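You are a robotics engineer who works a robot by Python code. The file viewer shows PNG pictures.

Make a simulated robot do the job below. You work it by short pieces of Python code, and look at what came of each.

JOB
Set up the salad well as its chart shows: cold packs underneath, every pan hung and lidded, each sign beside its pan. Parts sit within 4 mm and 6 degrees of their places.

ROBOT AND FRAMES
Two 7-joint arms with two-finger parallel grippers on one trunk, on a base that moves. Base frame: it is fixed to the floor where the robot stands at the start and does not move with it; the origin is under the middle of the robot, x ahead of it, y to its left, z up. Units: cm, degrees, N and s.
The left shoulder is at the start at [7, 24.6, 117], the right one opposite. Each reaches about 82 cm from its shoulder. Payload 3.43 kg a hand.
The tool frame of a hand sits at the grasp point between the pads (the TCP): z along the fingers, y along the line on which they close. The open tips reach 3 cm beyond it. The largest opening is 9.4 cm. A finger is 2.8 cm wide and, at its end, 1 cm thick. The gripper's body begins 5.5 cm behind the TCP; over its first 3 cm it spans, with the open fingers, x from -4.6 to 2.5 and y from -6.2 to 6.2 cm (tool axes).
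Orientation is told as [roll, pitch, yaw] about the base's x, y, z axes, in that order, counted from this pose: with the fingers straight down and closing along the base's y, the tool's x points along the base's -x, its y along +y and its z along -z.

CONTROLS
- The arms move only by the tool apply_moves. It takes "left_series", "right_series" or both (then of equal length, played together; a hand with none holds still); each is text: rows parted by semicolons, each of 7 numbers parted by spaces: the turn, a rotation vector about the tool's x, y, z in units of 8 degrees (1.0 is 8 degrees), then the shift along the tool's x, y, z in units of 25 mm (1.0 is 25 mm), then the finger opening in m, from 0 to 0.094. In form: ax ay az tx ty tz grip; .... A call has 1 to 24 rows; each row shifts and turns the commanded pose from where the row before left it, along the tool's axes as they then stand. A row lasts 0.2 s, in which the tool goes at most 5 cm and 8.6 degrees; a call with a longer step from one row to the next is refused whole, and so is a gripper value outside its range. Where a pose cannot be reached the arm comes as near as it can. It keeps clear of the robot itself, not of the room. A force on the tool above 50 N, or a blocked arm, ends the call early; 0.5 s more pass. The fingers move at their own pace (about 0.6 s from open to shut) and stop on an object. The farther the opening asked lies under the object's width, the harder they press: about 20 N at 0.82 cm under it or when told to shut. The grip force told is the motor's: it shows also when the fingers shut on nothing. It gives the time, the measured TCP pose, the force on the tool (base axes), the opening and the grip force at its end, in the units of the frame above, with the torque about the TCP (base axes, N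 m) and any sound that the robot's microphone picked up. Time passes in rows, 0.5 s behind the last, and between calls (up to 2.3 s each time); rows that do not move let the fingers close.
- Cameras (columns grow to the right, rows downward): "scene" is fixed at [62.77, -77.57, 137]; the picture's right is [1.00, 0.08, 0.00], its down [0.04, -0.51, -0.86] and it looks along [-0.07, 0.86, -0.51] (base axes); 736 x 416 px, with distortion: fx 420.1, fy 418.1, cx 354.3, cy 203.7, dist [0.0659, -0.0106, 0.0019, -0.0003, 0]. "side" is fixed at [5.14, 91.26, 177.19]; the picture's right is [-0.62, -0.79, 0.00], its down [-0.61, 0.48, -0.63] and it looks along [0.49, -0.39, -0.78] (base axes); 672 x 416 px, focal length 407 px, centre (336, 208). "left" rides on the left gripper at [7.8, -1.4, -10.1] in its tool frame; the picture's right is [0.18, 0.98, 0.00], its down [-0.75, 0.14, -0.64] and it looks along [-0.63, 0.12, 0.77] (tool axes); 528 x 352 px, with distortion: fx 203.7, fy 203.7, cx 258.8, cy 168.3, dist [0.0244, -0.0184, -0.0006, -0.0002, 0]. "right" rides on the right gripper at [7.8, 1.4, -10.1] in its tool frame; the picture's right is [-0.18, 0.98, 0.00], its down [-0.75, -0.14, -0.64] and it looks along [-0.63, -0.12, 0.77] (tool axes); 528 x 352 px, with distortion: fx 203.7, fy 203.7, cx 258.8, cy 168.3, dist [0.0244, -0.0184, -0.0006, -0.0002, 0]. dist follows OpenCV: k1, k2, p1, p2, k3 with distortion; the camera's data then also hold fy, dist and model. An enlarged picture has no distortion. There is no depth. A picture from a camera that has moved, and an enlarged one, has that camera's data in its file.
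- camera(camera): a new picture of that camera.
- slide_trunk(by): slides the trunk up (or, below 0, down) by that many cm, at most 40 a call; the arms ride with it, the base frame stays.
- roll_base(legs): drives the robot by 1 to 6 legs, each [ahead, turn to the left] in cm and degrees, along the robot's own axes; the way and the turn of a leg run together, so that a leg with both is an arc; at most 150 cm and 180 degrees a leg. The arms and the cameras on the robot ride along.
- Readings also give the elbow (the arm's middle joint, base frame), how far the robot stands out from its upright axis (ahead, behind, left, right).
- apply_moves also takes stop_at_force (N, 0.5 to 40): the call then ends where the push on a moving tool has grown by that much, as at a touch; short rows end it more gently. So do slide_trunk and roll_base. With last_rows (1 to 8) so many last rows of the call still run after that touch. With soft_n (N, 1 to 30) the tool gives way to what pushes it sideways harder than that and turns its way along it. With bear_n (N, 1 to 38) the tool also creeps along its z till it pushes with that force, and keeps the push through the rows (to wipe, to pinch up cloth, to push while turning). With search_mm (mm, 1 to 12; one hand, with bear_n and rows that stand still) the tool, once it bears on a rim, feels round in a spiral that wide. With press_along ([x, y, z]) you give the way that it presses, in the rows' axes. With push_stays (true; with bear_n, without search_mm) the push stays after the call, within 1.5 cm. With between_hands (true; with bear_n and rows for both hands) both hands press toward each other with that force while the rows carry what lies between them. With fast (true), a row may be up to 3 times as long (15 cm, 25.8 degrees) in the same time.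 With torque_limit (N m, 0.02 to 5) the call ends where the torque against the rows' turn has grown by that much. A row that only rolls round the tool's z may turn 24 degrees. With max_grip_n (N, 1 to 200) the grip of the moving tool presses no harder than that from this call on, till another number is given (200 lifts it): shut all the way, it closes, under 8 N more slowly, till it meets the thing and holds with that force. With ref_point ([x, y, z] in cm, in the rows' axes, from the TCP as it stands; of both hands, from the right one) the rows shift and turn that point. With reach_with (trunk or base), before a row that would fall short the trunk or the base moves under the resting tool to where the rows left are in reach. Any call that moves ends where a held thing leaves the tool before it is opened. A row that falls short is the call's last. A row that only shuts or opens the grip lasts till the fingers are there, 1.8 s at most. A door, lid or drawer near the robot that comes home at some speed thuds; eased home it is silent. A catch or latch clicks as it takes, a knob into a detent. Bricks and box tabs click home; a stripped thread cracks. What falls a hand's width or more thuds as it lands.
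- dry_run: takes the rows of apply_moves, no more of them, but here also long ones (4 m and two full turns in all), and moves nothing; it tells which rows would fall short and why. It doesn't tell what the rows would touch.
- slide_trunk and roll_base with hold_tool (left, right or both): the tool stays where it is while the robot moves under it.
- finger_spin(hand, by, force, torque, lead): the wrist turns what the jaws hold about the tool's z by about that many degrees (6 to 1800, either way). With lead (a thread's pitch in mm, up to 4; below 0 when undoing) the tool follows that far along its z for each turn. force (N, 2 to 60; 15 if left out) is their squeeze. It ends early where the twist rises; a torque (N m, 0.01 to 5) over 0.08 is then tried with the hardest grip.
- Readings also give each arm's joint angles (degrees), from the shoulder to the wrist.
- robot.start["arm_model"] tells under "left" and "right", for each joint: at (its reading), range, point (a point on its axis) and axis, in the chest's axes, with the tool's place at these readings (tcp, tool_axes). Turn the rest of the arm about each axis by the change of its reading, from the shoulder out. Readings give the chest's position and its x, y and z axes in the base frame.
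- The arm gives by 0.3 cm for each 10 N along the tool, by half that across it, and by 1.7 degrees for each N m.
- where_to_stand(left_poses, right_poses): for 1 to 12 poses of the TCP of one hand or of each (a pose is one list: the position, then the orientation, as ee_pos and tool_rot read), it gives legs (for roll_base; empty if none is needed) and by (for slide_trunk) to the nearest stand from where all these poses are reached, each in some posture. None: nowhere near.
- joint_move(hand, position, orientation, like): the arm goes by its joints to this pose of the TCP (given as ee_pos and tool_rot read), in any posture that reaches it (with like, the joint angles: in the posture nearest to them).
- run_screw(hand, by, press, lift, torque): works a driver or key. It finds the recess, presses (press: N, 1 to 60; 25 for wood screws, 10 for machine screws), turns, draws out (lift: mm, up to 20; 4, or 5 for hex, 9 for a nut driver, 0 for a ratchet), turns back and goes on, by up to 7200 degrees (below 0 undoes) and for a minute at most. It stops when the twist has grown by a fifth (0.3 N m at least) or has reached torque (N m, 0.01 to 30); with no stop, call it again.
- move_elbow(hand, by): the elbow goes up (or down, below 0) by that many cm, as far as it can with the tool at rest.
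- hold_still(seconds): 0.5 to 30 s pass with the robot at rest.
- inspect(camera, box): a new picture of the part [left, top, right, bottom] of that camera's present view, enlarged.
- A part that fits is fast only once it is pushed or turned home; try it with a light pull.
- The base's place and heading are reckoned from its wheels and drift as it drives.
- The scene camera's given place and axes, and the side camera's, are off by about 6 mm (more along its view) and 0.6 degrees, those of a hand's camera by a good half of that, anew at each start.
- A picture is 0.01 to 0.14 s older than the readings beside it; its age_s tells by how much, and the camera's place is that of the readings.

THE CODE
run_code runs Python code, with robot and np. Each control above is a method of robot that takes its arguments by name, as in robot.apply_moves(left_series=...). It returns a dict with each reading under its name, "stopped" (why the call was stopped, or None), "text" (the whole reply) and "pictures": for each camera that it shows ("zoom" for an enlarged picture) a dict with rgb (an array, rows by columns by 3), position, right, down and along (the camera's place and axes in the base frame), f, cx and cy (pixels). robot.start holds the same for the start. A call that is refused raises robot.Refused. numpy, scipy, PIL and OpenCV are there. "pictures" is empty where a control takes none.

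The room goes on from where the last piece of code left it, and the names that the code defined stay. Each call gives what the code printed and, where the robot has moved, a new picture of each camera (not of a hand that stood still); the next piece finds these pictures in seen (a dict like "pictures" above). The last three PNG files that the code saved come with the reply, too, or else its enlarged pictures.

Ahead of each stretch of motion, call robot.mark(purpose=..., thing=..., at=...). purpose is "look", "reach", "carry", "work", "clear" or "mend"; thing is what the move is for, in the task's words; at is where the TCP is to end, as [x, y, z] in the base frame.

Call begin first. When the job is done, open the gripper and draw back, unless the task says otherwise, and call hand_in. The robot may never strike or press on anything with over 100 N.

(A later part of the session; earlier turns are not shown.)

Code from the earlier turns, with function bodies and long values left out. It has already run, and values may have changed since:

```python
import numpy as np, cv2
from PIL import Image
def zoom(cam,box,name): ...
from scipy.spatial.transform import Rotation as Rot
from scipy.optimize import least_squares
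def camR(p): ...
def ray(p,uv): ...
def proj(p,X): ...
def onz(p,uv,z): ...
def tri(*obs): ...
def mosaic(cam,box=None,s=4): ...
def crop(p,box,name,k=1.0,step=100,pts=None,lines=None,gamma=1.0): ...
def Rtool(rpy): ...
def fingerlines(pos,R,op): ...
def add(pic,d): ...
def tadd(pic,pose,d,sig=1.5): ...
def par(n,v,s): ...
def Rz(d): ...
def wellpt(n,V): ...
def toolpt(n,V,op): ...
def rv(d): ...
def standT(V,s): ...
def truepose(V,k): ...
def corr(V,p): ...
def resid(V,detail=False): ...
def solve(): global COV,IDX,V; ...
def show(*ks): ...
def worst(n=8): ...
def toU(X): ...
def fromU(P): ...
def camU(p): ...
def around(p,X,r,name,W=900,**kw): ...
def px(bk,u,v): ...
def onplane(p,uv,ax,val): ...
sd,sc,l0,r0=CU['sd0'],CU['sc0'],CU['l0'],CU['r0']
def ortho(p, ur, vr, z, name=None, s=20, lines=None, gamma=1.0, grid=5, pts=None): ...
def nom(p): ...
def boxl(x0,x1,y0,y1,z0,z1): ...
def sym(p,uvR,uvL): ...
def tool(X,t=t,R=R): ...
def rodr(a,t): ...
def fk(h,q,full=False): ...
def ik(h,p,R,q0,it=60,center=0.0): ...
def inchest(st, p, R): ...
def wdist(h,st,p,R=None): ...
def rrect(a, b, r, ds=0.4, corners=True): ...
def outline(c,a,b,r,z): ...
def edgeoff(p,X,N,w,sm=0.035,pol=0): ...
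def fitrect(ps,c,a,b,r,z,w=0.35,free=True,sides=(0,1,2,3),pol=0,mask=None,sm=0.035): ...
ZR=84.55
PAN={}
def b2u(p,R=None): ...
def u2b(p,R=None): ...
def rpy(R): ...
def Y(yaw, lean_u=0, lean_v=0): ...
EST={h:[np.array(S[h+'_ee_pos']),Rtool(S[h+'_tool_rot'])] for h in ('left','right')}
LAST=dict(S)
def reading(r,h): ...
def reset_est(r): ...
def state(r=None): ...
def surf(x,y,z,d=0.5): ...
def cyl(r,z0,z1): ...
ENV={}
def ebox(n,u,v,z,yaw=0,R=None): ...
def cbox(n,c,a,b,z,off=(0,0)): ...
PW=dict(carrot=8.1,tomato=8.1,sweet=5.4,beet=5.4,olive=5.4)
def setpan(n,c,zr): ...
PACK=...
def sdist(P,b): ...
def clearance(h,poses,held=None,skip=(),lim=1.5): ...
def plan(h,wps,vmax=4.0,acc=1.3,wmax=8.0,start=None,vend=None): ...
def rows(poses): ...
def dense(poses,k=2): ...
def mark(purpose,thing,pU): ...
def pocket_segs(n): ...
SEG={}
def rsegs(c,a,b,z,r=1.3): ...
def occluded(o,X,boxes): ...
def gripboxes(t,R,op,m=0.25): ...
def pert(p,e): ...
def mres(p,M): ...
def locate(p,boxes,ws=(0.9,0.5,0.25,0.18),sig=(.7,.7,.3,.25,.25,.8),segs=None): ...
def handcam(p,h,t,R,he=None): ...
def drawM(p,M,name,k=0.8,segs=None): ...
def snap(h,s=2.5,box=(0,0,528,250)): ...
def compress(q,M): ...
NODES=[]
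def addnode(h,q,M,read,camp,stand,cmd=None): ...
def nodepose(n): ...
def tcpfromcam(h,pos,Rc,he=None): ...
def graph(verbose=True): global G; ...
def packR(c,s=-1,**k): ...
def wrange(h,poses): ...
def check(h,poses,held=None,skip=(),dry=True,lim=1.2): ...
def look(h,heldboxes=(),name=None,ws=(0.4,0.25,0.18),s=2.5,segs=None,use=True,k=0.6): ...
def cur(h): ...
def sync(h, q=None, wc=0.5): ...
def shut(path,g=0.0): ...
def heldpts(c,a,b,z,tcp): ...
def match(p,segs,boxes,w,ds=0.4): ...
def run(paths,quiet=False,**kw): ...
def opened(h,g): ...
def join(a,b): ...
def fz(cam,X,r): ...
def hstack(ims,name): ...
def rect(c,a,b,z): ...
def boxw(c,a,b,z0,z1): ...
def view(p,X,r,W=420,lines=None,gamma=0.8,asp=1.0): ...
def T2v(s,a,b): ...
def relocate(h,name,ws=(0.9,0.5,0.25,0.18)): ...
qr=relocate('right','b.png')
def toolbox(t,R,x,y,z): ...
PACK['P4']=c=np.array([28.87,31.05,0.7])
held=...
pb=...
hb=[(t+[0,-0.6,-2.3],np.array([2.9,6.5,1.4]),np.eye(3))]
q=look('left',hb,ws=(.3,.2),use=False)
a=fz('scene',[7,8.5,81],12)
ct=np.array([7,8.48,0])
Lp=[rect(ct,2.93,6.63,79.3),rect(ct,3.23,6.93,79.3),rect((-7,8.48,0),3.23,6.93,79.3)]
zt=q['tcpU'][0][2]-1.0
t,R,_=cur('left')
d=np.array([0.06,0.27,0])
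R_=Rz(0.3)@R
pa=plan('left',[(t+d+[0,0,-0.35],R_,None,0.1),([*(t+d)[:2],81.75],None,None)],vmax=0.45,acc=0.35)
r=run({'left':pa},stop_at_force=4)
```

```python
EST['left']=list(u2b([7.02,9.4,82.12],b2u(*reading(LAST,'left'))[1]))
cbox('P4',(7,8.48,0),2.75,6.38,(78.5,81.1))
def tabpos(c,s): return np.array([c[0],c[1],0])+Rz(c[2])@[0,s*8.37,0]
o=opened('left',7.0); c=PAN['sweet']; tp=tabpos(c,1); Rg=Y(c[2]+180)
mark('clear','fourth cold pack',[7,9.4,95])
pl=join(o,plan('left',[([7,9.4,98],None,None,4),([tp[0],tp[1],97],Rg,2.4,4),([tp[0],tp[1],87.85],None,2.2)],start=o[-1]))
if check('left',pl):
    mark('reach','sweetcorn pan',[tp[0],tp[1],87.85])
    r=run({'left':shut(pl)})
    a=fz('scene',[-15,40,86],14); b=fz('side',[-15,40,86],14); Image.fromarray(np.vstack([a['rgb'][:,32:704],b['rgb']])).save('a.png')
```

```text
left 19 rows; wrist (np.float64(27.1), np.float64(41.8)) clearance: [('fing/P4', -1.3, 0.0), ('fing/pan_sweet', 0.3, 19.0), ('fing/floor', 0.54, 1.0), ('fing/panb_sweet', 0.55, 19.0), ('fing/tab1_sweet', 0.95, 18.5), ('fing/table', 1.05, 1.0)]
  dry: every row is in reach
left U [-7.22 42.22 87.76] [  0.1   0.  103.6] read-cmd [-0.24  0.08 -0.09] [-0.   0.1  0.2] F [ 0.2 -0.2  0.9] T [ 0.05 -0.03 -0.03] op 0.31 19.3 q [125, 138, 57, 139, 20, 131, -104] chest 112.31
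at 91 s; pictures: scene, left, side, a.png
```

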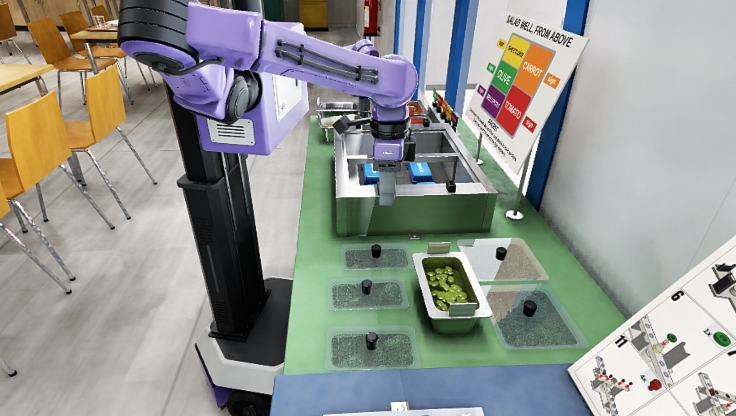

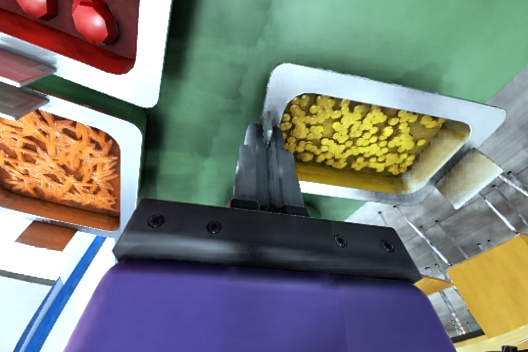

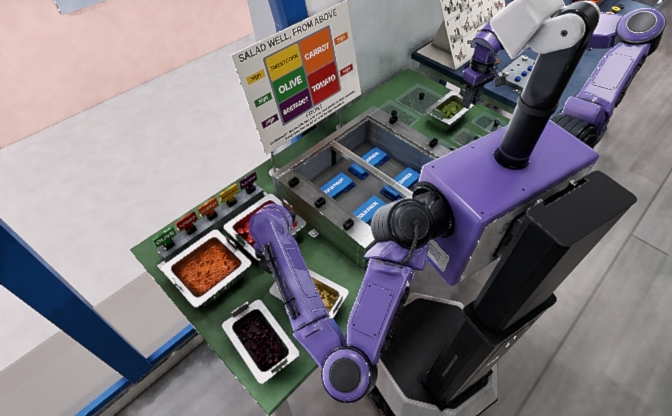

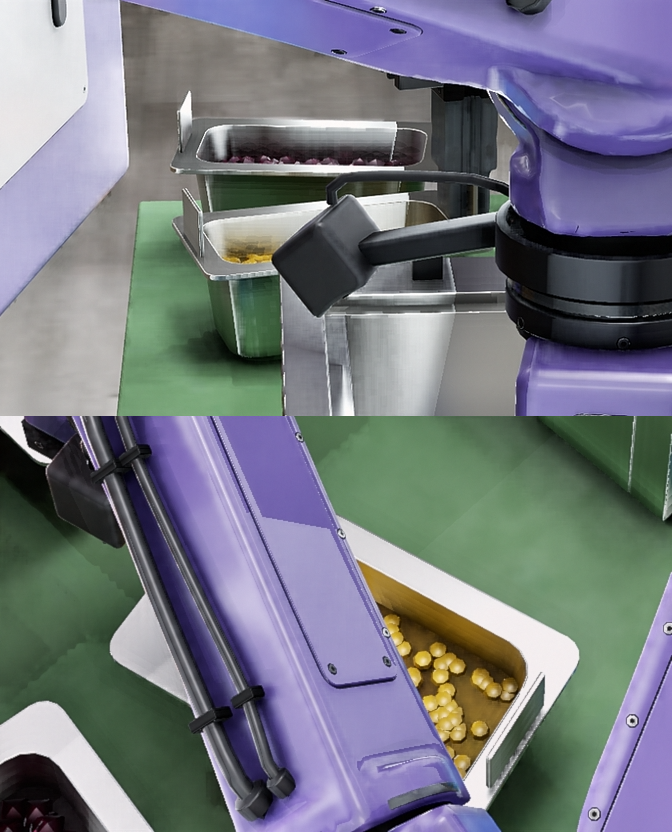

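```python
def pansegs(n):
    a=PW[n]; return rsegs((0,0,0),a-.03,8.77,0)+rsegs((0,0,0),a-1.52,7.28,0,1.6)
def fitobj(cams,segs,pose,boxes,own=(),ws=(.6,.35,.2,.15),sig=(.5,.5,.5,3,3,2),name=None,kind='edge'):
    t0,R0=pose; e=np.zeros(6)
    T=lambda e:(t0+e[:3],rv(e[3:])@R0)
    for w in ws:
        t,R=T(e); S_={'o':(kind,[(t+R@np.array(a),t+R@np.array(b)) for a,b in segs])}; ob=[(t+R@np.array(c),np.array(hs),R) for c,hs in own]
        Ms=[match(p,S_,list(boxes)+ob,w,0.3) for p in cams]; Ls=[np.array([(m[0]-t)@R for m in M]) for M in Ms]
        def res(x):
            t,R=T(x); return [mres(p,[(X,m[1],m[2]) for X,m in zip(L@R.T+t,M)]) if len(M) else np.zeros(0) for p,M,L in zip(cams,Ms,Ls)]
        def f(x):
            r=np.concatenate(res(x))/max(0.035,w/5); return np.r_[np.sign(r)*np.sqrt(np.log1p(r*r))*0.7,x/np.array(sig)]
        e=least_squares(f,e).x
    rs=res(e); t,R=T(e); print(' fitobj n',[len(r) for r in rs],'inl',[round(float(np.mean(np.abs(r)<0.05)),2) if len(r) else 0 for r in rs],'centre',t,'rpy',Rot.from_matrix(R).as_euler('xyz',degrees=True))
    if name:
        ims=[]
        for p,L,r_ in zip(cams,Ls,rs):
            im=p['rgb'].copy()
            for X,x in zip(L@R.T+t if len(L) else [],r_): cv2.circle(im,tuple(np.round(proj(p,X)[0]).astype(int).tolist()),2,(255,0,0) if abs(x)<.05 else (0,255,255),-1)
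            k=420/im.shape[0]; ims.append(cv2.resize(im,None,fx=k,fy=k,interpolation=cv2.INTER_AREA))
        hstack(ims,name)
    return t,R
OWNTAB=[((0,s*8.37,1.4),(2.35,.3,1.45)) for s in (1,-1)]
def droppan(n):
    for k in ('pan_','panb_','tab1_','tab-1_'): ENV.pop(k+n,None)
    SEG.pop('pan_'+n,None)
sync('left'); t,R,_=cur('left'); INHAND=((np.array([*c[:2],ZR])-t)@R,R.T@Rz(c[2])); droppan('sweet')
mark('carry','sweetcorn pan',[10.85,0.55,91.9])
r=run({'left':plan('left',[(t+[0,0,3],None,None)],vmax=0.8,acc=0.5)}); print('elbow',b2u(r['left_elbow']))
def heldpan(h,n,q,extra=(),name='a.png',**k):
    t,R=q['tcpU']; return fitobj([q,*extra],pansegs(n),(t+R@INHAND[0],R@INHAND[1]),gripboxes(t,R,0.3,.4)+list(ENV.values()),OWNTAB,name=name,**k)
q=look('left',ws=(.4,.3,.2),hb if False else (),use=False) if False else look('left',ws=(.4,.3,.2),use=False)
pp=heldpan('left','sweet',q,ws=(1.0,.6,.35,.2))
```

```text
Traceback (most recent call last):
  File "code57", line 33
    q=look('left',ws=(.4,.3,.2),hb if False else (),use=False) if False else look('left',ws=(.4,.3,.2),use=False)
                                                             ^
SyntaxError: positional argument follows keyword argument
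at 91 s; pictures: none, as the robot has not moved
```

```python
def pansegs(n):
    a=PW[n]; return rsegs((0,0,0),a-.03,8.77,0)+rsegs((0,0,0),a-1.52,7.28,0,1.6)
def fitobj(cams,segs,pose,boxes,own=(),ws=(.6,.35,.2,.15),sig=(.5,.5,.5,3,3,2),name=None,kind='edge'):
    t0,R0=pose; e=np.zeros(6)
    T=lambda e:(t0+e[:3],rv(e[3:])@R0)
    for w in ws:
        t,R=T(e); S_={'o':(kind,[(t+R@np.array(a),t+R@np.array(b)) for a,b in segs])}; ob=[(t+R@np.array(c),np.array(hs),R) for c,hs in own]
        Ms=[match(p,S_,list(boxes)+ob,w,0.3) for p in cams]; Ls=[np.array([(m[0]-t)@R for m in M]) for M in Ms]
        def res(x):
            t,R=T(x); return [mres(p,[(X,m[1],m[2]) for X,m in zip(L@R.T+t,M)]) if len(M) else np.zeros(0) for p,M,L in zip(cams,Ms,Ls)]
        def f(x):
            r=np.concatenate(res(x))/max(0.035,w/5); return np.r_[np.sign(r)*np.sqrt(np.log1p(r*r))*0.7,x/np.array(sig)]
        e=least_squares(f,e).x
    rs=res(e); t,R=T(e); print(' fitobj n',[len(r) for r in rs],'inl',[round(float(np.mean(np.abs(r)<0.05)),2) if len(r) else 0 for r in rs],'centre',t,'rpy',Rot.from_matrix(R).as_euler('xyz',degrees=True))
    if name:
        ims=[]
        for p,L,r_ in zip(cams,Ls,rs):
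            im=p['rgb'].copy()
            for X,x in zip(L@R.T+t if len(L) else [],r_): cv2.circle(im,tuple(np.round(proj(p,X)[0]).astype(int).tolist()),2,(255,0,0) if abs(x)<.05 else (0,255,255),-1)
            k=420/im.shape[0]; ims.append(cv2.resize(im,None,fx=k,fy=k,interpolation=cv2.INTER_AREA))
        hstack(ims,name)
    return t,R
OWNTAB=[((0,s*8.37,1.4),(2.35,.3,1.45)) for s in (1,-1)]
def droppan(n):
    for k in ('pan_','panb_','tab1_','tab-1_'): ENV.pop(k+n,None)
    SEG.pop('pan_'+n,None)
def heldpan(h,n,q,extra=(),name='a.png',**k):
    t,R=q['tcpU']; return fitobj([q,*extra],pansegs(n),(t+R@INHAND[0],R@INHAND[1]),gripboxes(t,R,0.3,.4)+list(ENV.values()),OWNTAB,name=name,**k)
sync('left'); t,R,_=cur('left'); INHAND=((np.array([*c[:2],ZR])-t)@R,R.T@Rz(c[2])); droppan('sweet')
mark('carry','sweetcorn pan',[10.85,0.55,91.9])
r=run({'left':plan('left',[(t+[0,0,3],None,None)],vmax=0.8,acc=0.5)}); print('elbow',b2u(r['left_elbow']))
q=look('left',ws=(.4,.3,.2),use=False)
pp=heldpan('left','sweet',q,ws=(1.0,.6,.35,.2))
```

```text
left U [-7.3  42.26 90.8 ] [ -0.    0.1 103.6] read-cmd [-0.24  0.1  -0.02] [-0.1 -0.1  0.1] F [-0.2  0.8 -5.2] T [ 0.09 -0.36  0.  ] op 0.31 20.4 q [124, 135, 64, 140, 23, 136, -105] chest 112.3
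elbow [-38.62  51.79 101.09]
 locate: n 157 inl 0.94 shift [ 0.01 -0.01  0.13 -0.   -0.07  0.04]
 TCP by camera [-7.28 42.25 90.92] [ -0.06   0.12 103.64] | read [-7.3  42.26 90.8 ] | camread [ -8.94 -37.05  99.34] | cmd [-7.06 42.16 90.82] [  0.03   0.   103.47]
 fitobj n [181] inl [0.76] centre [-15.35  40.09  87.55] rpy [  0.18  -0.02 -76.6 ]
at 93 s; pictures: scene, left, side, a.png
```

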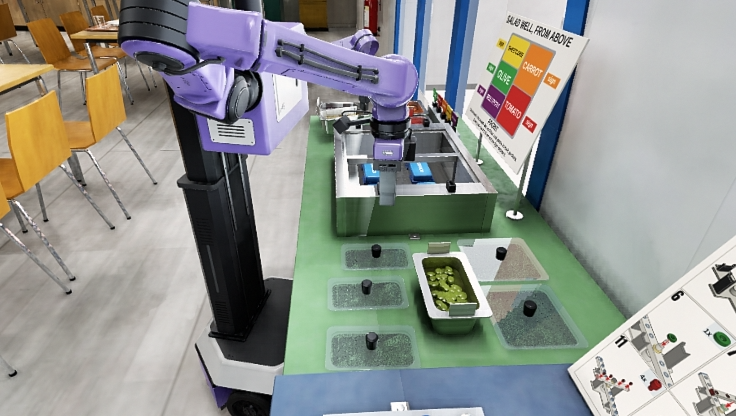

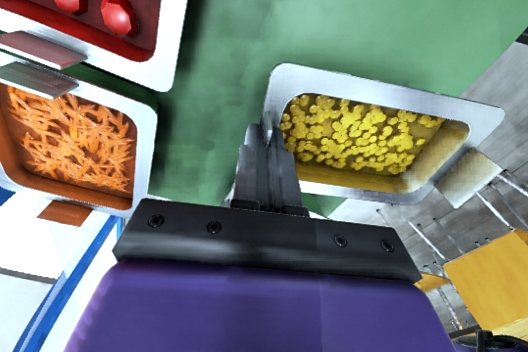

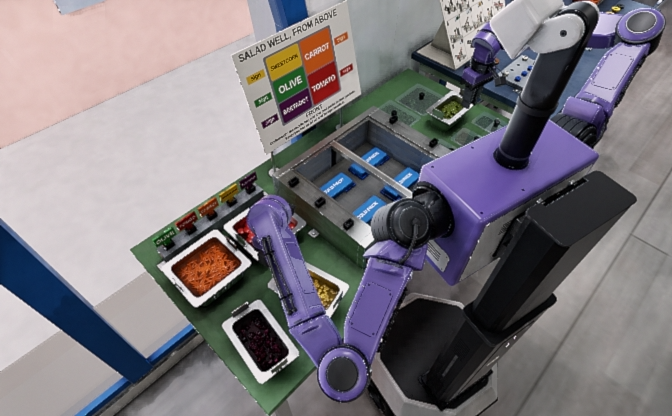

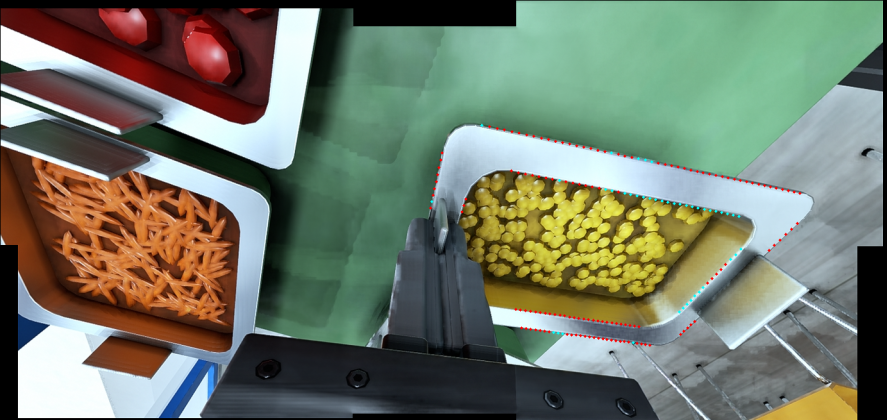

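```python
def setinhand(q,pp):
    global INHAND
    t,R=q['tcpU']; INHAND=((pp[0]-t)@R,R.T@pp[1])
def tcpfor(c,z):
    Ro=Rz(c[2]); R=Ro@INHAND[1].T; return np.array([c[0],c[1],z])-R@INHAND[0],R
def panpts(n):
    a=PW[n]; P=[surf((-a,a),(-8.8,8.8),(-.25,0),.6)]
    for z in np.arange(-6.5,-.2,.7): s=0.5*(-z/6.5); P.append(outline(np.zeros(3),a-1.4-s,7.4-s,1.5,z))
    P+=[surf((-2.2,2.2),(s*8.37-.15,s*8.37+.15),(0,2.7)) for s in (1,-1)]
    return np.vstack(P)@INHAND[1].T+INHAND[0]
setinhand(q,pp); sync('left',q); print(INHAND[0])
t,R,_=cur('left'); tg,Rg=tcpfor((10.5,8.9,-180),90.3); print(tg,rpy(Rg))
pb=plan('left',[([t[0]+2,t[1],103],R,None,6),([*tg[:2],103],Rg,None,3.5),(tg,None,None)],vmax=3.8,acc=1.1,vend=0.6)
if check('left',pb,panpts('sweet')) and len(pb)<=25: r=run({'left':pb})
```

```text
[0.18 8.36 3.36]
[10.73  0.54 93.64] [0.11 0.09 0.24]
left 23 rows; wrist (np.float64(27.2), np.float64(48.2)) clearance: [('held/ledgeL', 0.43, 23.0), ('held/bar', 0.58, 23.0), ('held/ledgeB', 0.92, 23.0), ('held/deckL', 1.1, 23.0), ('held/wallB', 1.18, 23.0)]
  dry: every row is in reach
left U [10.77  0.36 93.35] [0.  0.1 0.5] read-cmd [ 0.05 -0.18 -0.29] [-0.1  0.   0.3] F [ 0.1 -0.3 -4.2] T [-0.37 -0.06  0.  ] op 0.31 19.4 q [103, 29, 74, 92, 72, 96, -135] chest 112.14
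at 98 s; pictures: scene, left, side
```

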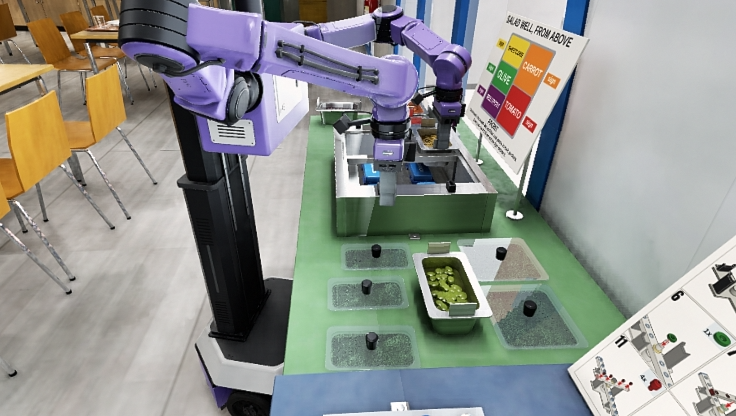

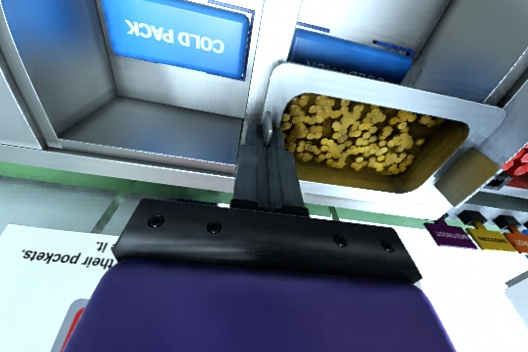

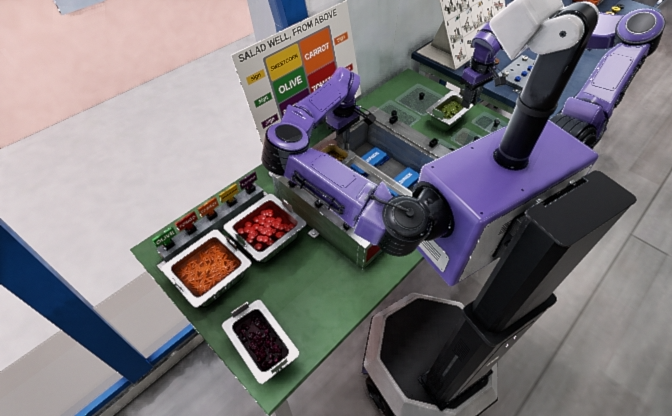

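```python
for p in (sc,sd,l0): fitrect([p],(0,0,0),15.24,16.62,0.5,88.42,w=0.2,sm=0.025)
SEG['ledge']=('edge',[([s*15.25,k*1.6,88.42],[s*15.25,k*16.3,88.42]) for s in (1,-1) for k in (1,-1)]+[([-15,k*16.65,88.42],[15,k*16.65,88.42]) for k in (1,-1)])
SEG['deck']=('edge',rsegs((0,0,0),16.36,17.86,88.96,0.3))
SEG['bar']=('edge',[([-16,k*1.09,88.4],[16,k*1.09,88.4]) for k in (1,-1)])
def panboxes(t,R,n):
    return [(t+R@np.array(c),np.array(hs),R) for c,hs in [((0,0,-.1),(PW[n]+.25,9.05,.3)),((0,0,-3.3),(PW[n]-1.2,7.6,3.3))]+OWNTAB]
t,R=b2u(*reading(LAST,'left'))
q=look('left',panboxes(t+R@INHAND[0],R@INHAND[1],'sweet'),ws=(.3,.2,.15),name='b.png',k=0.9)
a=fz('scene',[10.5,8.9,90],12)
pp=heldpan('left','sweet',q,name=None,ws=(.35,.2,.15))
pp2=heldpan('left','sweet',q,[a],ws=(.35,.2,.15))
```

```text
fit c [-0.02  0.    0.03] size 30.44 x 33.17 inl 0.98 side med [0.0, 0.01, 0.0, -0.01]
fit c [ 0.03 -0.03 -0.  ] size 30.44 x 33.22 inl 1.00 side med [0.0, -0.01, -0.01, 0.0]
fit c [-0.07 -0.02 -0.08] size 30.32 x 33.25 inl 0.93 side med [-0.0, 0.0, -0.01, 0.0]
 locate: n 286 inl 0.90 shift [ 0.24  0.07  0.   -0.13  0.21 -0.07]
 graph cost 25.8 nodes 13 G [-70.51 -19.2   -7.72   0.03] HE [ 0.44 -0.38 -0.18 -0.06 -0.18 -0.1 ] [-0.1  -0.22 -0.04  0.3  -0.22  0.34] sd [0.03 0.02 0.1 ] [0.04 0.02 0.1 ] last noise [ 0.06  0.03 -0.03 -0.06  0.06 -0.06]
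 TCP by camera [10.96  0.4  93.32] [-0.11  0.28  0.45] | read [10.82  0.37 93.35] | camread [10.89  0.37 93.38] | cmd [10.77  0.54 93.64] [0.11 0.09 0.22]
 fitobj n [168] inl [0.96] centre [10.69  8.83 89.95] rpy [   0.19   -0.07 -179.54]
 fitobj n [169, 142] inl [0.91, 0.7] centre [10.66  8.83 89.97] rpy [   0.41   -0.04 -179.79]
at 98 s; pictures: b.png, a.png
```

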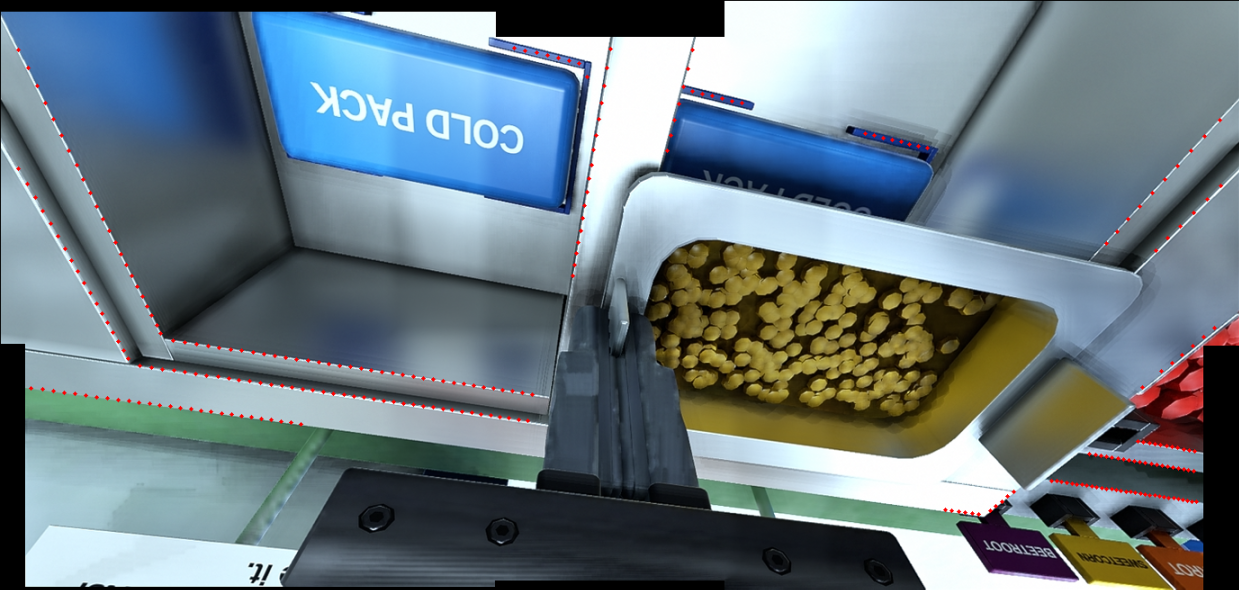

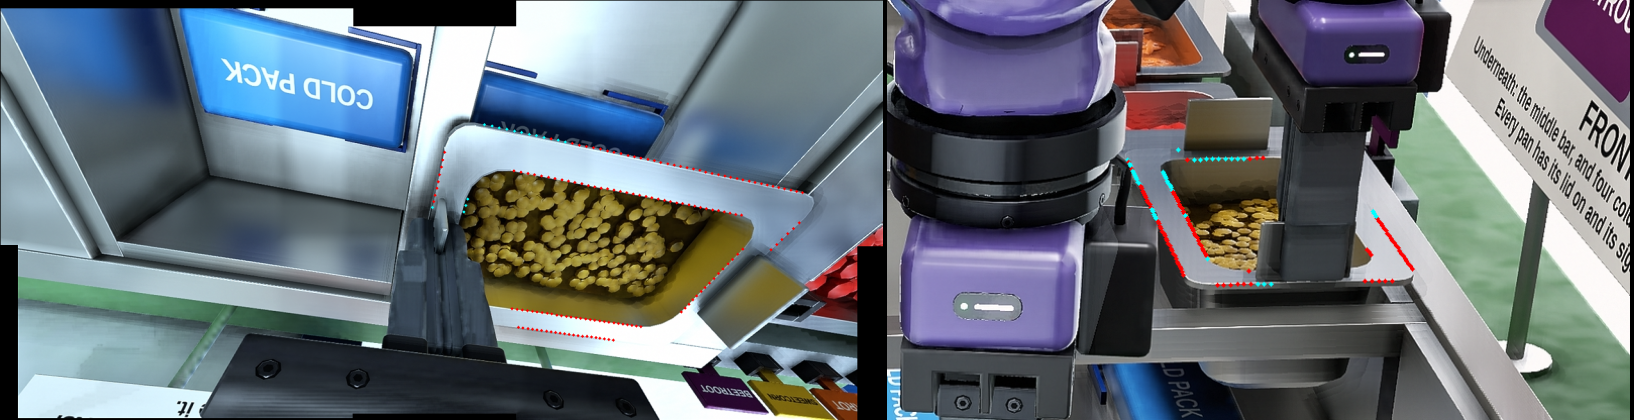

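```python
def delta(h,pp,c,z,level=True):
    t,R,_=cur(h); D=Rz(c[2])@pp[1].T
    if not level: D=Rz(np.degrees(np.arctan2(D[1,0],D[0,0])))
    return np.array([c[0],c[1],z])+D@(t-pp[0]),D@R
def setdown(h,pp,c,z1,z2,f=5,level=True,v=0.4):
    t1,R1=delta(h,pp,c,z1,level); t2,_=delta(h,pp,c,z2,level); z0=cur(h)[0][2]
    r=run({h:plan(h,[(t1,R1,None,0.08),(t2,None,None)],vmax=v,acc=0.3)},stop_at_force=f); print(' went down %.2f -> object z %.2f'%(z0-cur(h)[0][2],z1-(t1[2]-cur(h)[0][2]))); return r
ppm=((pp[0]+pp2[0])/2,pp2[1])
r=setdown('left',ppm,(10.86,8.93,-180),89.6,88.3)
t,R=b2u(*reading(LAST,'left')); setinhand(q,pp)
q=look('left',panboxes(t+R@INHAND[0],R@INHAND[1],'sweet'),ws=(.3,.2,.15))
a=fz('scene',[10.5,8.9,89],12)
pp=heldpan('left','sweet',q,[a],ws=(.3,.2,.15))
```

```text
left U [11.04  0.61 91.99] [0.5 0.  0.6] read-cmd [ 0.12 -0.01  0.  ] [-0.  -0.1  0.6] F [ 0.5 -0.3 -4.4] T [-0.38 -0.02  0.02] op 0.31 19.7 q [102, 29, 73, 91, 72, 95, -134] chest 112.13
  | stopped in row 6 (left hand): the force on the tool changed by as much as was asked; the commanded pose now lies on the row's line, as far along as the tool got
 went down 1.66 -> object z 88.36
 locate: n 305 inl 0.95 shift [ 0.03 -0.05  0.01 -0.17  0.02 -0.17]
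 graph cost 29.3 nodes 14 G [-70.52 -19.19  -7.75   0.02] HE [ 0.44 -0.37 -0.17 -0.03 -0.17 -0.09] [-0.1  -0.22 -0.04  0.3  -0.22  0.34] sd [0.03 0.02 0.1 ] [0.04 0.02 0.1 ] last noise [ 0.01 -0.04 -0.06 -0.1   0.04 -0.08]
 TCP by camera [11.07  0.5  91.99] [0.36 0.01 0.42] | read [11.04  0.59 91.98] | camread [11.06  0.51 92.15] | cmd [10.92  0.6  91.98] [ 0.52  0.05 -0.  ]
 fitobj n [182, 138] inl [0.93, 0.67] centre [10.81  8.95 88.68] rpy [  -0.13    0.26 -179.86]
at 100 s; pictures: scene, left, side, a.png
```

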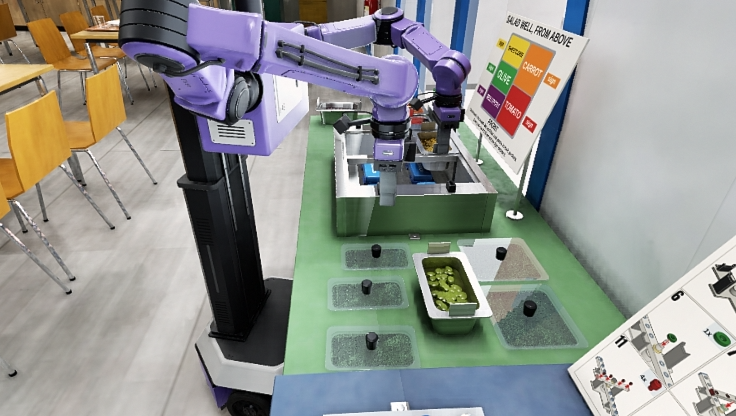

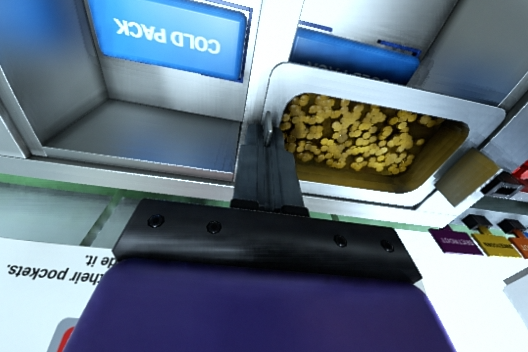

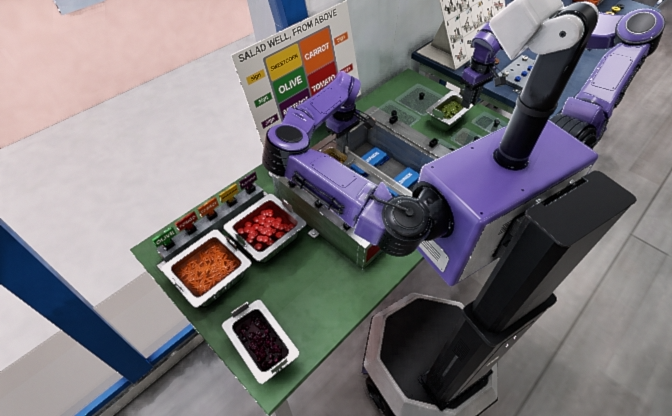

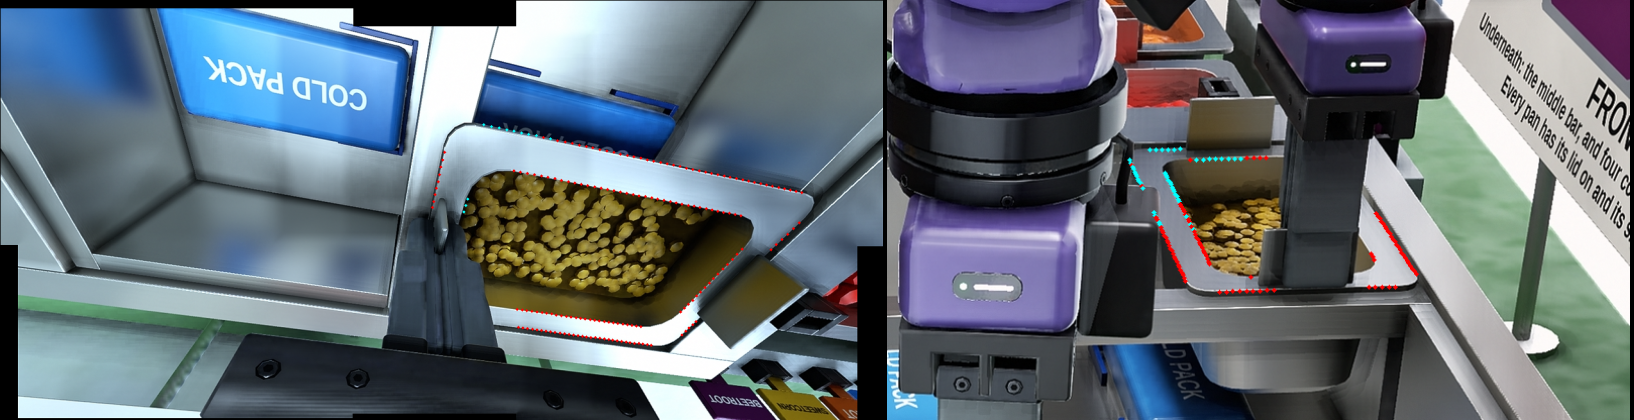

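```python
EST['left']=list(u2b(q['tcpU'][0]*0.7+0.3*b2u(reading(LAST,'left')[0]),b2u(*reading(LAST,'left'))[1]))
t,R,g=cur('left'); t2=t+[0.07,0,-0.06]
o=[(t,R,0),(t2,R,0),(t2,R,1.6)]
ZW=88.66; PANW={}
PANW['sweet']=np.array([10.87,8.94,0]); setpan('sweet',PANW['sweet'],ZW)
cb=PAN['beet']; tb=tabpos(cb,1)
pl=join(o,plan('left',[([t2[0],t2[1],101],None,1.8,4),([tb[0],tb[1],99],Y(cb[2]+180),2.4,3),([tb[0],tb[1],92.5],None,2.4)],start=o[-1],vmax=4.3))
check('left',pl,dry=False)
co=PAN['olive']; to=tabpos(co,-1); EST['right']=list(u2b(qr['tcpU'][0],b2u(*reading(LAST,'right'))[1])); sync('right'); state()
pr=plan('right',[([-3.5,-48,98],Y(-100),2.2,8),([to[0],to[1],93],Y(co[2]-180),2.4)],wmax=8.5,acc=3,vend=2)
check('right',pr,dry=False)
n=max(len(pl),len(pr)); print(robot.dry_run(left_series=rows(pl+[pl[-1]]*(n-len(pl))),right_series=rows(pr+[pr[-1]]*(n-len(pr))))['text'])
```

```text
left 23 rows; wrist (np.float64(30.5), np.float64(48.3)) clearance: [('fing/tab-1_sweet', -0.15, 0.0), ('fing/pan_sweet', 0.27, 1.5), ('fing/bar', 0.52, 2.0), ('fing/panb_sweet', 0.53, 1.5)]
  left U [11.04  0.59 91.98] [0.5 0.  0.6] F [ 0.47 -0.27 -4.4 ] T [-0.38 -0.02  0.02] op 0.31 19.7 q [102.1, 28.8, 73.1, 91.3, 71.6, 95.1, -134.3]
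  right U [ -8.88 -36.94  99.34] [ -0.1  -0.6 -10.9] F [-0.19  0.83  0.2 ] T [ 0.01 -0.01 -0.01] op 2.07 0.0 q [165.2, 55.1, 13.9, 120.7, 93.8, 83.1, -172.3]
  base U [-42.32   4.33] -14.3 chest z 112.13
right 22 rows; wrist (np.float64(36.3), np.float64(55.0)) clearance: []
every row is in reach
at 100 s; pictures: scene, side
```

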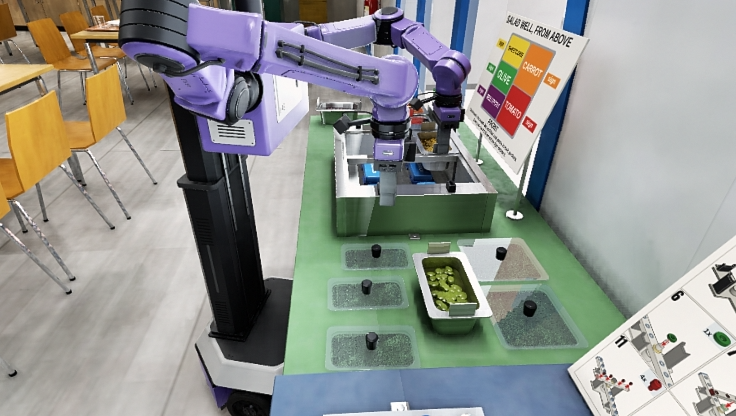

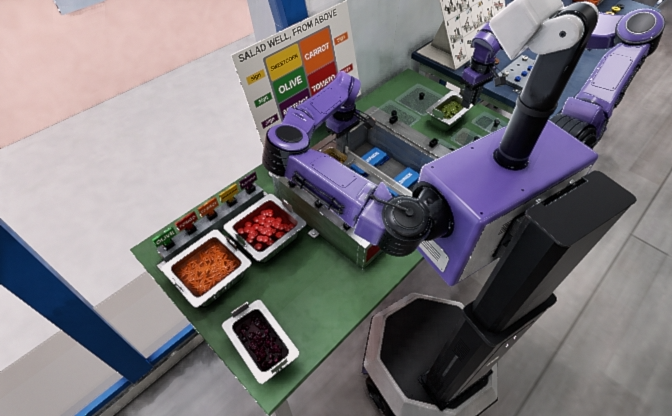

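```python
mark('reach','olive pan and beetroot pan',[to[0],to[1],87.85])
r=run({'left':pl,'right':[pr[0]]*2+pr})
q=look('right',ws=(.4,.25,.18),name='b.png')
a=fz('scene',[10.8,8.9,89],12); b=fz('side',[10.8,8.9,89],12)
def seepan(n,c,cams,name='a.png',boxes=()):
    ex=[b for k,b in ENV.items() if not k.endswith('_'+n) or k.startswith(('sock','sign','rsock'))]
    return fitobj(cams,pansegs(n),(np.array([c[0],c[1],ZW]),Rz(c[2])),ex+list(boxes),OWNTAB,ws=(.25,.15,.12),sig=(.3,.3,.3,1,1,1),name=name)
ps=seepan('sweet',PANW['sweet'],[a,b])
```

```text
left U [-7.49 55.61 92.76] [-0.1 -0.1 82.7] read-cmd [0.21 0.28 0.26] [ 0.1 -0.1 -0.4] F [ 1.   0.4 -0.1] T [ 0.01 -0.   -0.02] op 2.3 0.1 q [111, 135, 81, 120, 34, 128, -143] chest 112.13
right U [  1.45 -55.83  92.66] [  -0.1    0.  -179.9] read-cmd [-0.14 -0.12 -0.34] [ 0.1 -0.   0.1] F [ 0.3  0.6 -0.4] T [ 0.01  0.02 -0.01] op 2.39 0.0 q [128, 44, 19, 68, 112, 79, -39] chest 112.13
 locate: n 169 inl 0.92 shift [ 0.21 -0.15  0.29 -0.14 -0.07  0.09]
 graph cost 37.0 nodes 15 G [-70.46 -19.33  -7.67   0.03] HE [ 0.43 -0.36 -0.17 -0.04 -0.17 -0.04] [-0.08 -0.21 -0.07  0.29 -0.2   0.36] sd [0.03 0.02 0.1 ] [0.03 0.02 0.1 ] last noise [ 0.08 -0.09  0.12 -0.04 -0.03  0.02]
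 TCP by camera [  1.64 -56.01  92.92] [   0.03    0.04 -179.83] | read [  1.55 -55.87  92.67] | camread [  1.51 -55.95  92.73] | cmd [  1.7  -55.75  93.01] [   0.      0.   -179.98]
 fitobj n [95, 228] inl [0.38, 0.85] centre [10.81  8.81 88.72] rpy [ 0.03 -0.11  0.5 ]
at 106 s; pictures: scene, right, left, side, b.png, a.png
```

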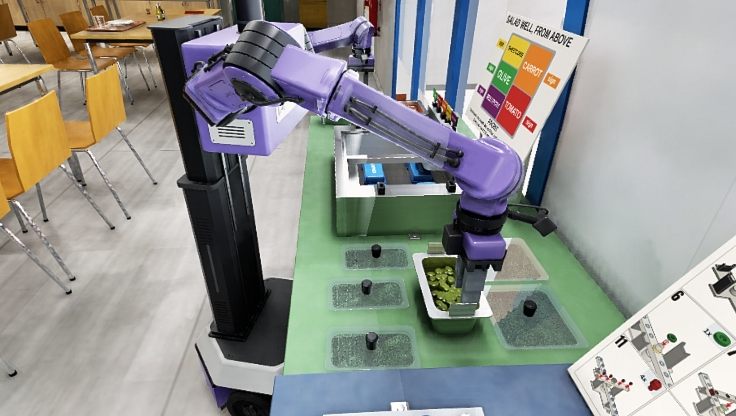

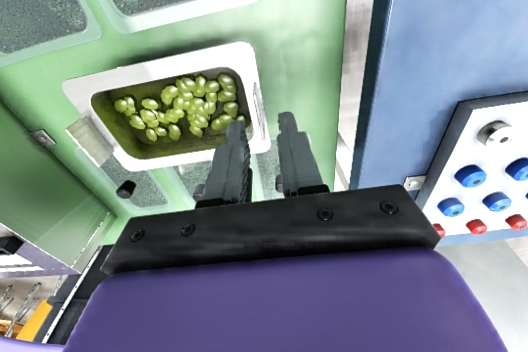

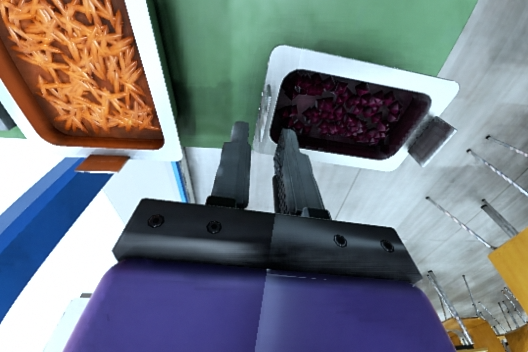

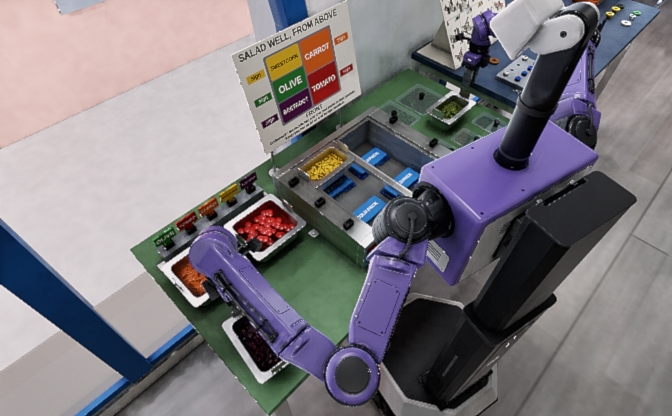

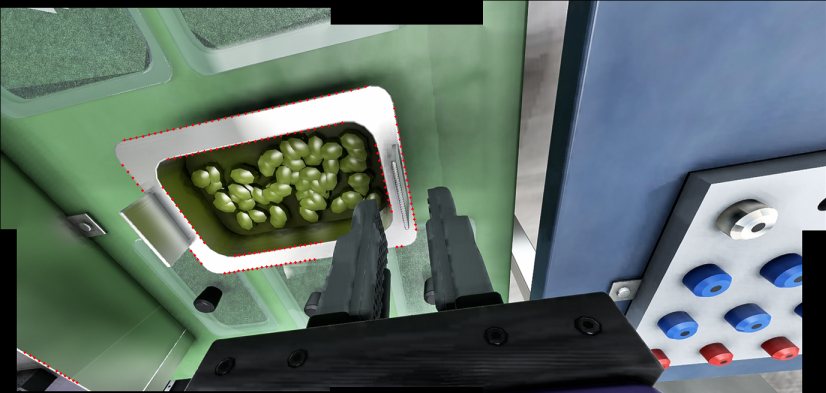

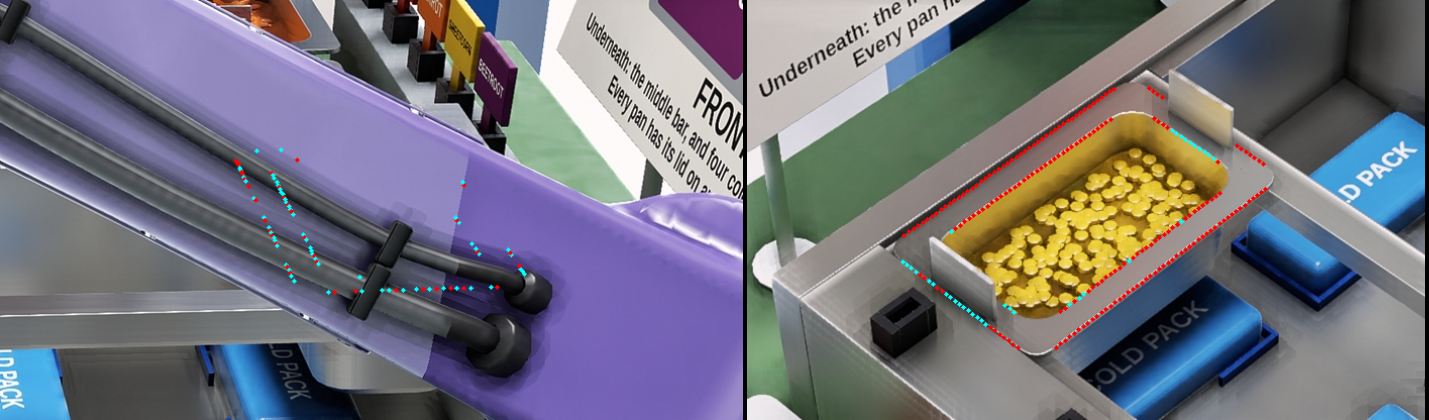

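```python
def seepan(n,c,cams,name='a.png',boxes=()):
    ex=[b for k,b in ENV.items() if not k.endswith('_'+n) or k.startswith(('sock','sign','rsock'))]
    return fitobj(cams,pansegs(n),(np.array([c[0],c[1],ZW]),Rz(c[2])),ex+list(boxes),OWNTAB,ws=(.25,.15,.12),sig=(.3,.3,.01,.03,.03,1),name=name)
ps=seepan('sweet',PANW['sweet'],[b],name=None)
NODES[-1]['Wt']=NODES[-1]['Wt']*0.35; graph()
tc,Rc=q['tcpU']; EST['right']=list(u2b([tc[0],tc[1],92.8],Rc))
mark('reach','olive pan',[to[0],to[1],87.85])
r=run({'right':shut(plan('right',[([to[0],to[1],91],Y(co[2]-180),2.4,0.5),([to[0],to[1],87.85],None,2.4)],vmax=1.5))})
t,R,_=cur('right'); INHAND=((np.array([*co[:2],ZR])-t)@R,R.T@Rz(co[2])); droppan('olive')
q=look('right',panboxes(np.array([*co[:2],ZR]),Rz(co[2]),'olive'),ws=(.3,.2),use=False)
pp=heldpan('right','olive',q,ws=(.5,.3,.2,.15),name=None); setinhand(q,pp); print(INHAND[0])
tg,Rg=tcpfor((-0.25,8.9,0),90.3); print(tg,rpy(Rg))
pb=plan('right',[([t[0],t[1]+1,103],R,None,6),([*tg[:2],103],Rg,None,3.5),(tg,None,None)],vmax=4.3,acc=1.2,vend=0.7)
check('right',pb,panpts('olive'))
```

```text
fitobj n [228] inl [0.85] centre [10.85  8.77 88.66] rpy [ 0.   -0.02  0.45]
 graph cost 32.6 nodes 15 G [-70.48 -19.27  -7.7    0.02] HE [ 0.44 -0.37 -0.17 -0.03 -0.17 -0.06] [-0.08 -0.21 -0.06  0.3  -0.22  0.36] sd [0.03 0.02 0.1 ] [0.03 0.02 0.1 ] last noise [ 0.06 -0.05  0.04  0.   -0.01 -0.  ]
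right U [  1.58 -55.56  87.99] [  0.   -0.3 179.8] read-cmd [-0.01  0.15  0.14] [ 0.   0.3 -0.1] F [0.  0.2 0.5] T [-0.05 -0.03  0.05] op 0.28 20.7 q [122, 44, 21, 68, 113, 73, -36] chest 112.2
Traceback (most recent call last):
  File "code29", line 5, in look
    q,M=locate(p,list(ENV.values())+gripboxes(t,R,p['op'])+list(heldboxes),ws=ws,sig=(.2,.2,.2,.15,.15,.15),segs=segs)
        ~~~~~~^^^^^^^^^^^^^^^^^^^^^^^^^^^^^^^^^^^^^^^^^^^^^^^^^^^^^^^^^^^^^^^^^^^^^^^^^^^^^^^^^^^^^^^^^^^^^^^^^^^^^^^^
  File "code26", line 66, in locate
    e=least_squares(f,e).x
      ~~~~~~~~~~~~~^^^^^
  File "code26", line 65, in f
    r=mres(pert(p,x),M)/max(0.04,w/6); return np.r_[np.sign(r)*np.sqrt(np.log1p(r*r))*0.7,x/np.array(sig)]
      ~~~~^^^^^^^^^^^^^
  File "code26", line 59, in mres
    dep=(X-p['position'])@p['along']; return ((proj(p,X)-z)*n).sum(1)*dep/p['f']   # cm
         ~^~~~~~~~~~~~~~
ValueError: operands could not be broadcast together with shapes (0,) (3,)
at 107 s; pictures: scene, right, side, 328_zoom.png, 329_zoom.png, 330_zoom.png
```

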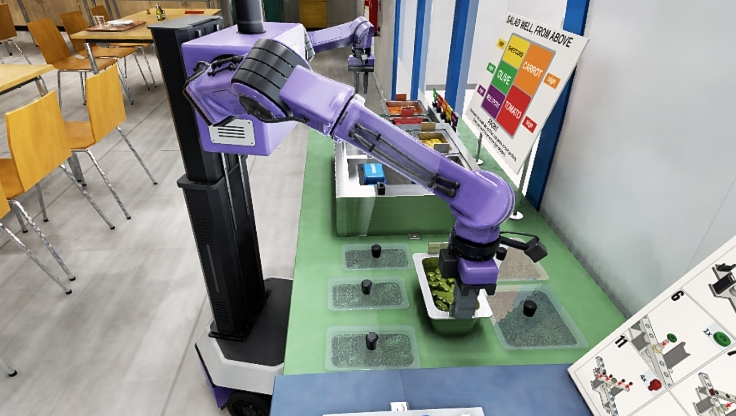

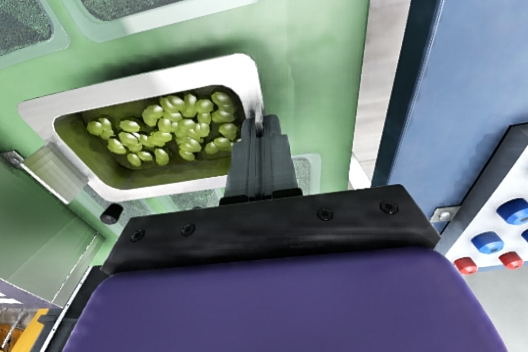

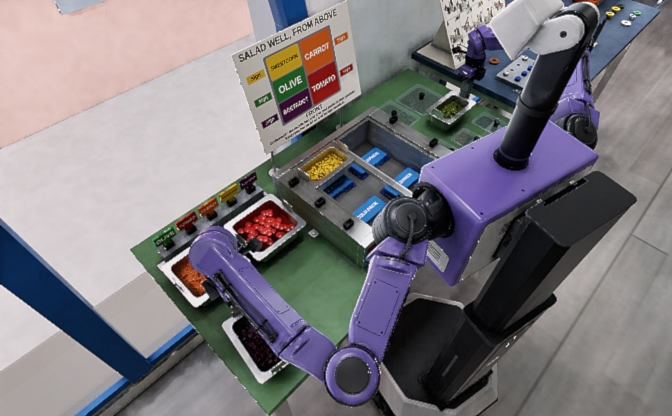

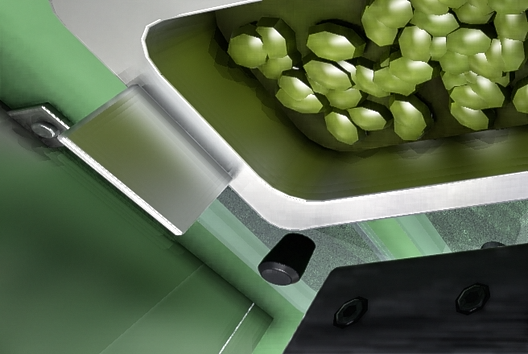

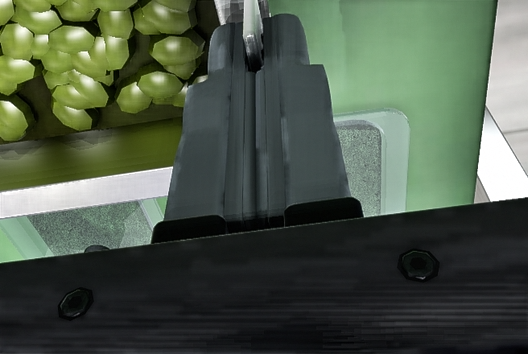

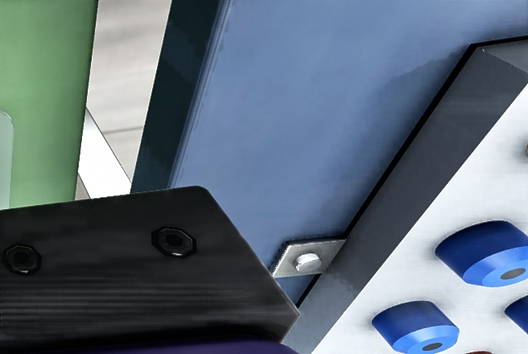

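```python
def glance(h):
    p=snap(h); p['tcpU']=b2u(*p['read']); return p
q=glance('right')
pp=heldpan('right','olive',q,ws=(.5,.3,.2,.15),name=None); setinhand(q,pp); print(INHAND[0],Rot.from_matrix(INHAND[1]).as_euler('xyz',degrees=True))
sync('right'); t,R,_=cur('right')
tg,Rg=tcpfor((-0.25,8.9,0),90.3); print(tg,rpy(Rg))
pb=plan('right',[([t[0],t[1]+1,103],R,None,6),([*tg[:2],103],Rg,None,3.5),(tg,None,None)],vmax=4.4,acc=1.3,vend=0.75)
mark('carry','olive pan',[0,0.55,92])
ok=check('right',pb,panpts('olive')); cl=clearance('right',dense(pb),panpts('olive'),skip=('table',),lim=1)
if ok and len(pb)<=25 and all(d>0.25 for _,(d,i) in cl): r=run({'right':pb})
hstack([q['rgb'][::3,::3]],'a.png')
```

```text
fitobj n [150] inl [0.91] centre [  1.61 -47.19  84.49] rpy [-0.26  0.64  0.09]
[ 0.01 -8.37  3.5 ] [179.74  -0.34  -0.29]
[-0.32  0.52 93.76] [ -0.26   0.34 179.71]
right 22 rows; wrist (np.float64(42.8), np.float64(55.3)) clearance: [('held/table', -0.2, 0.0), ('held/ledgeL', 0.43, 22.0), ('held/bar', 0.58, 22.0), ('held/deckL', 1.1, 22.0)]
  dry: every row is in reach
right U [-0.42  0.65 93.66] [  0.2   0.5 179.5] read-cmd [-0.1   0.14 -0.1 ] [-0.5 -0.2 -0.2] F [ 0.3 -0.3 -4.9] T [-0.37  0.03 -0.01] op 0.28 19.7 q [135, -7, 50, 96, 126, 62, 37] chest 112.18
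at 112 s; pictures: scene, right, side, a.png
```

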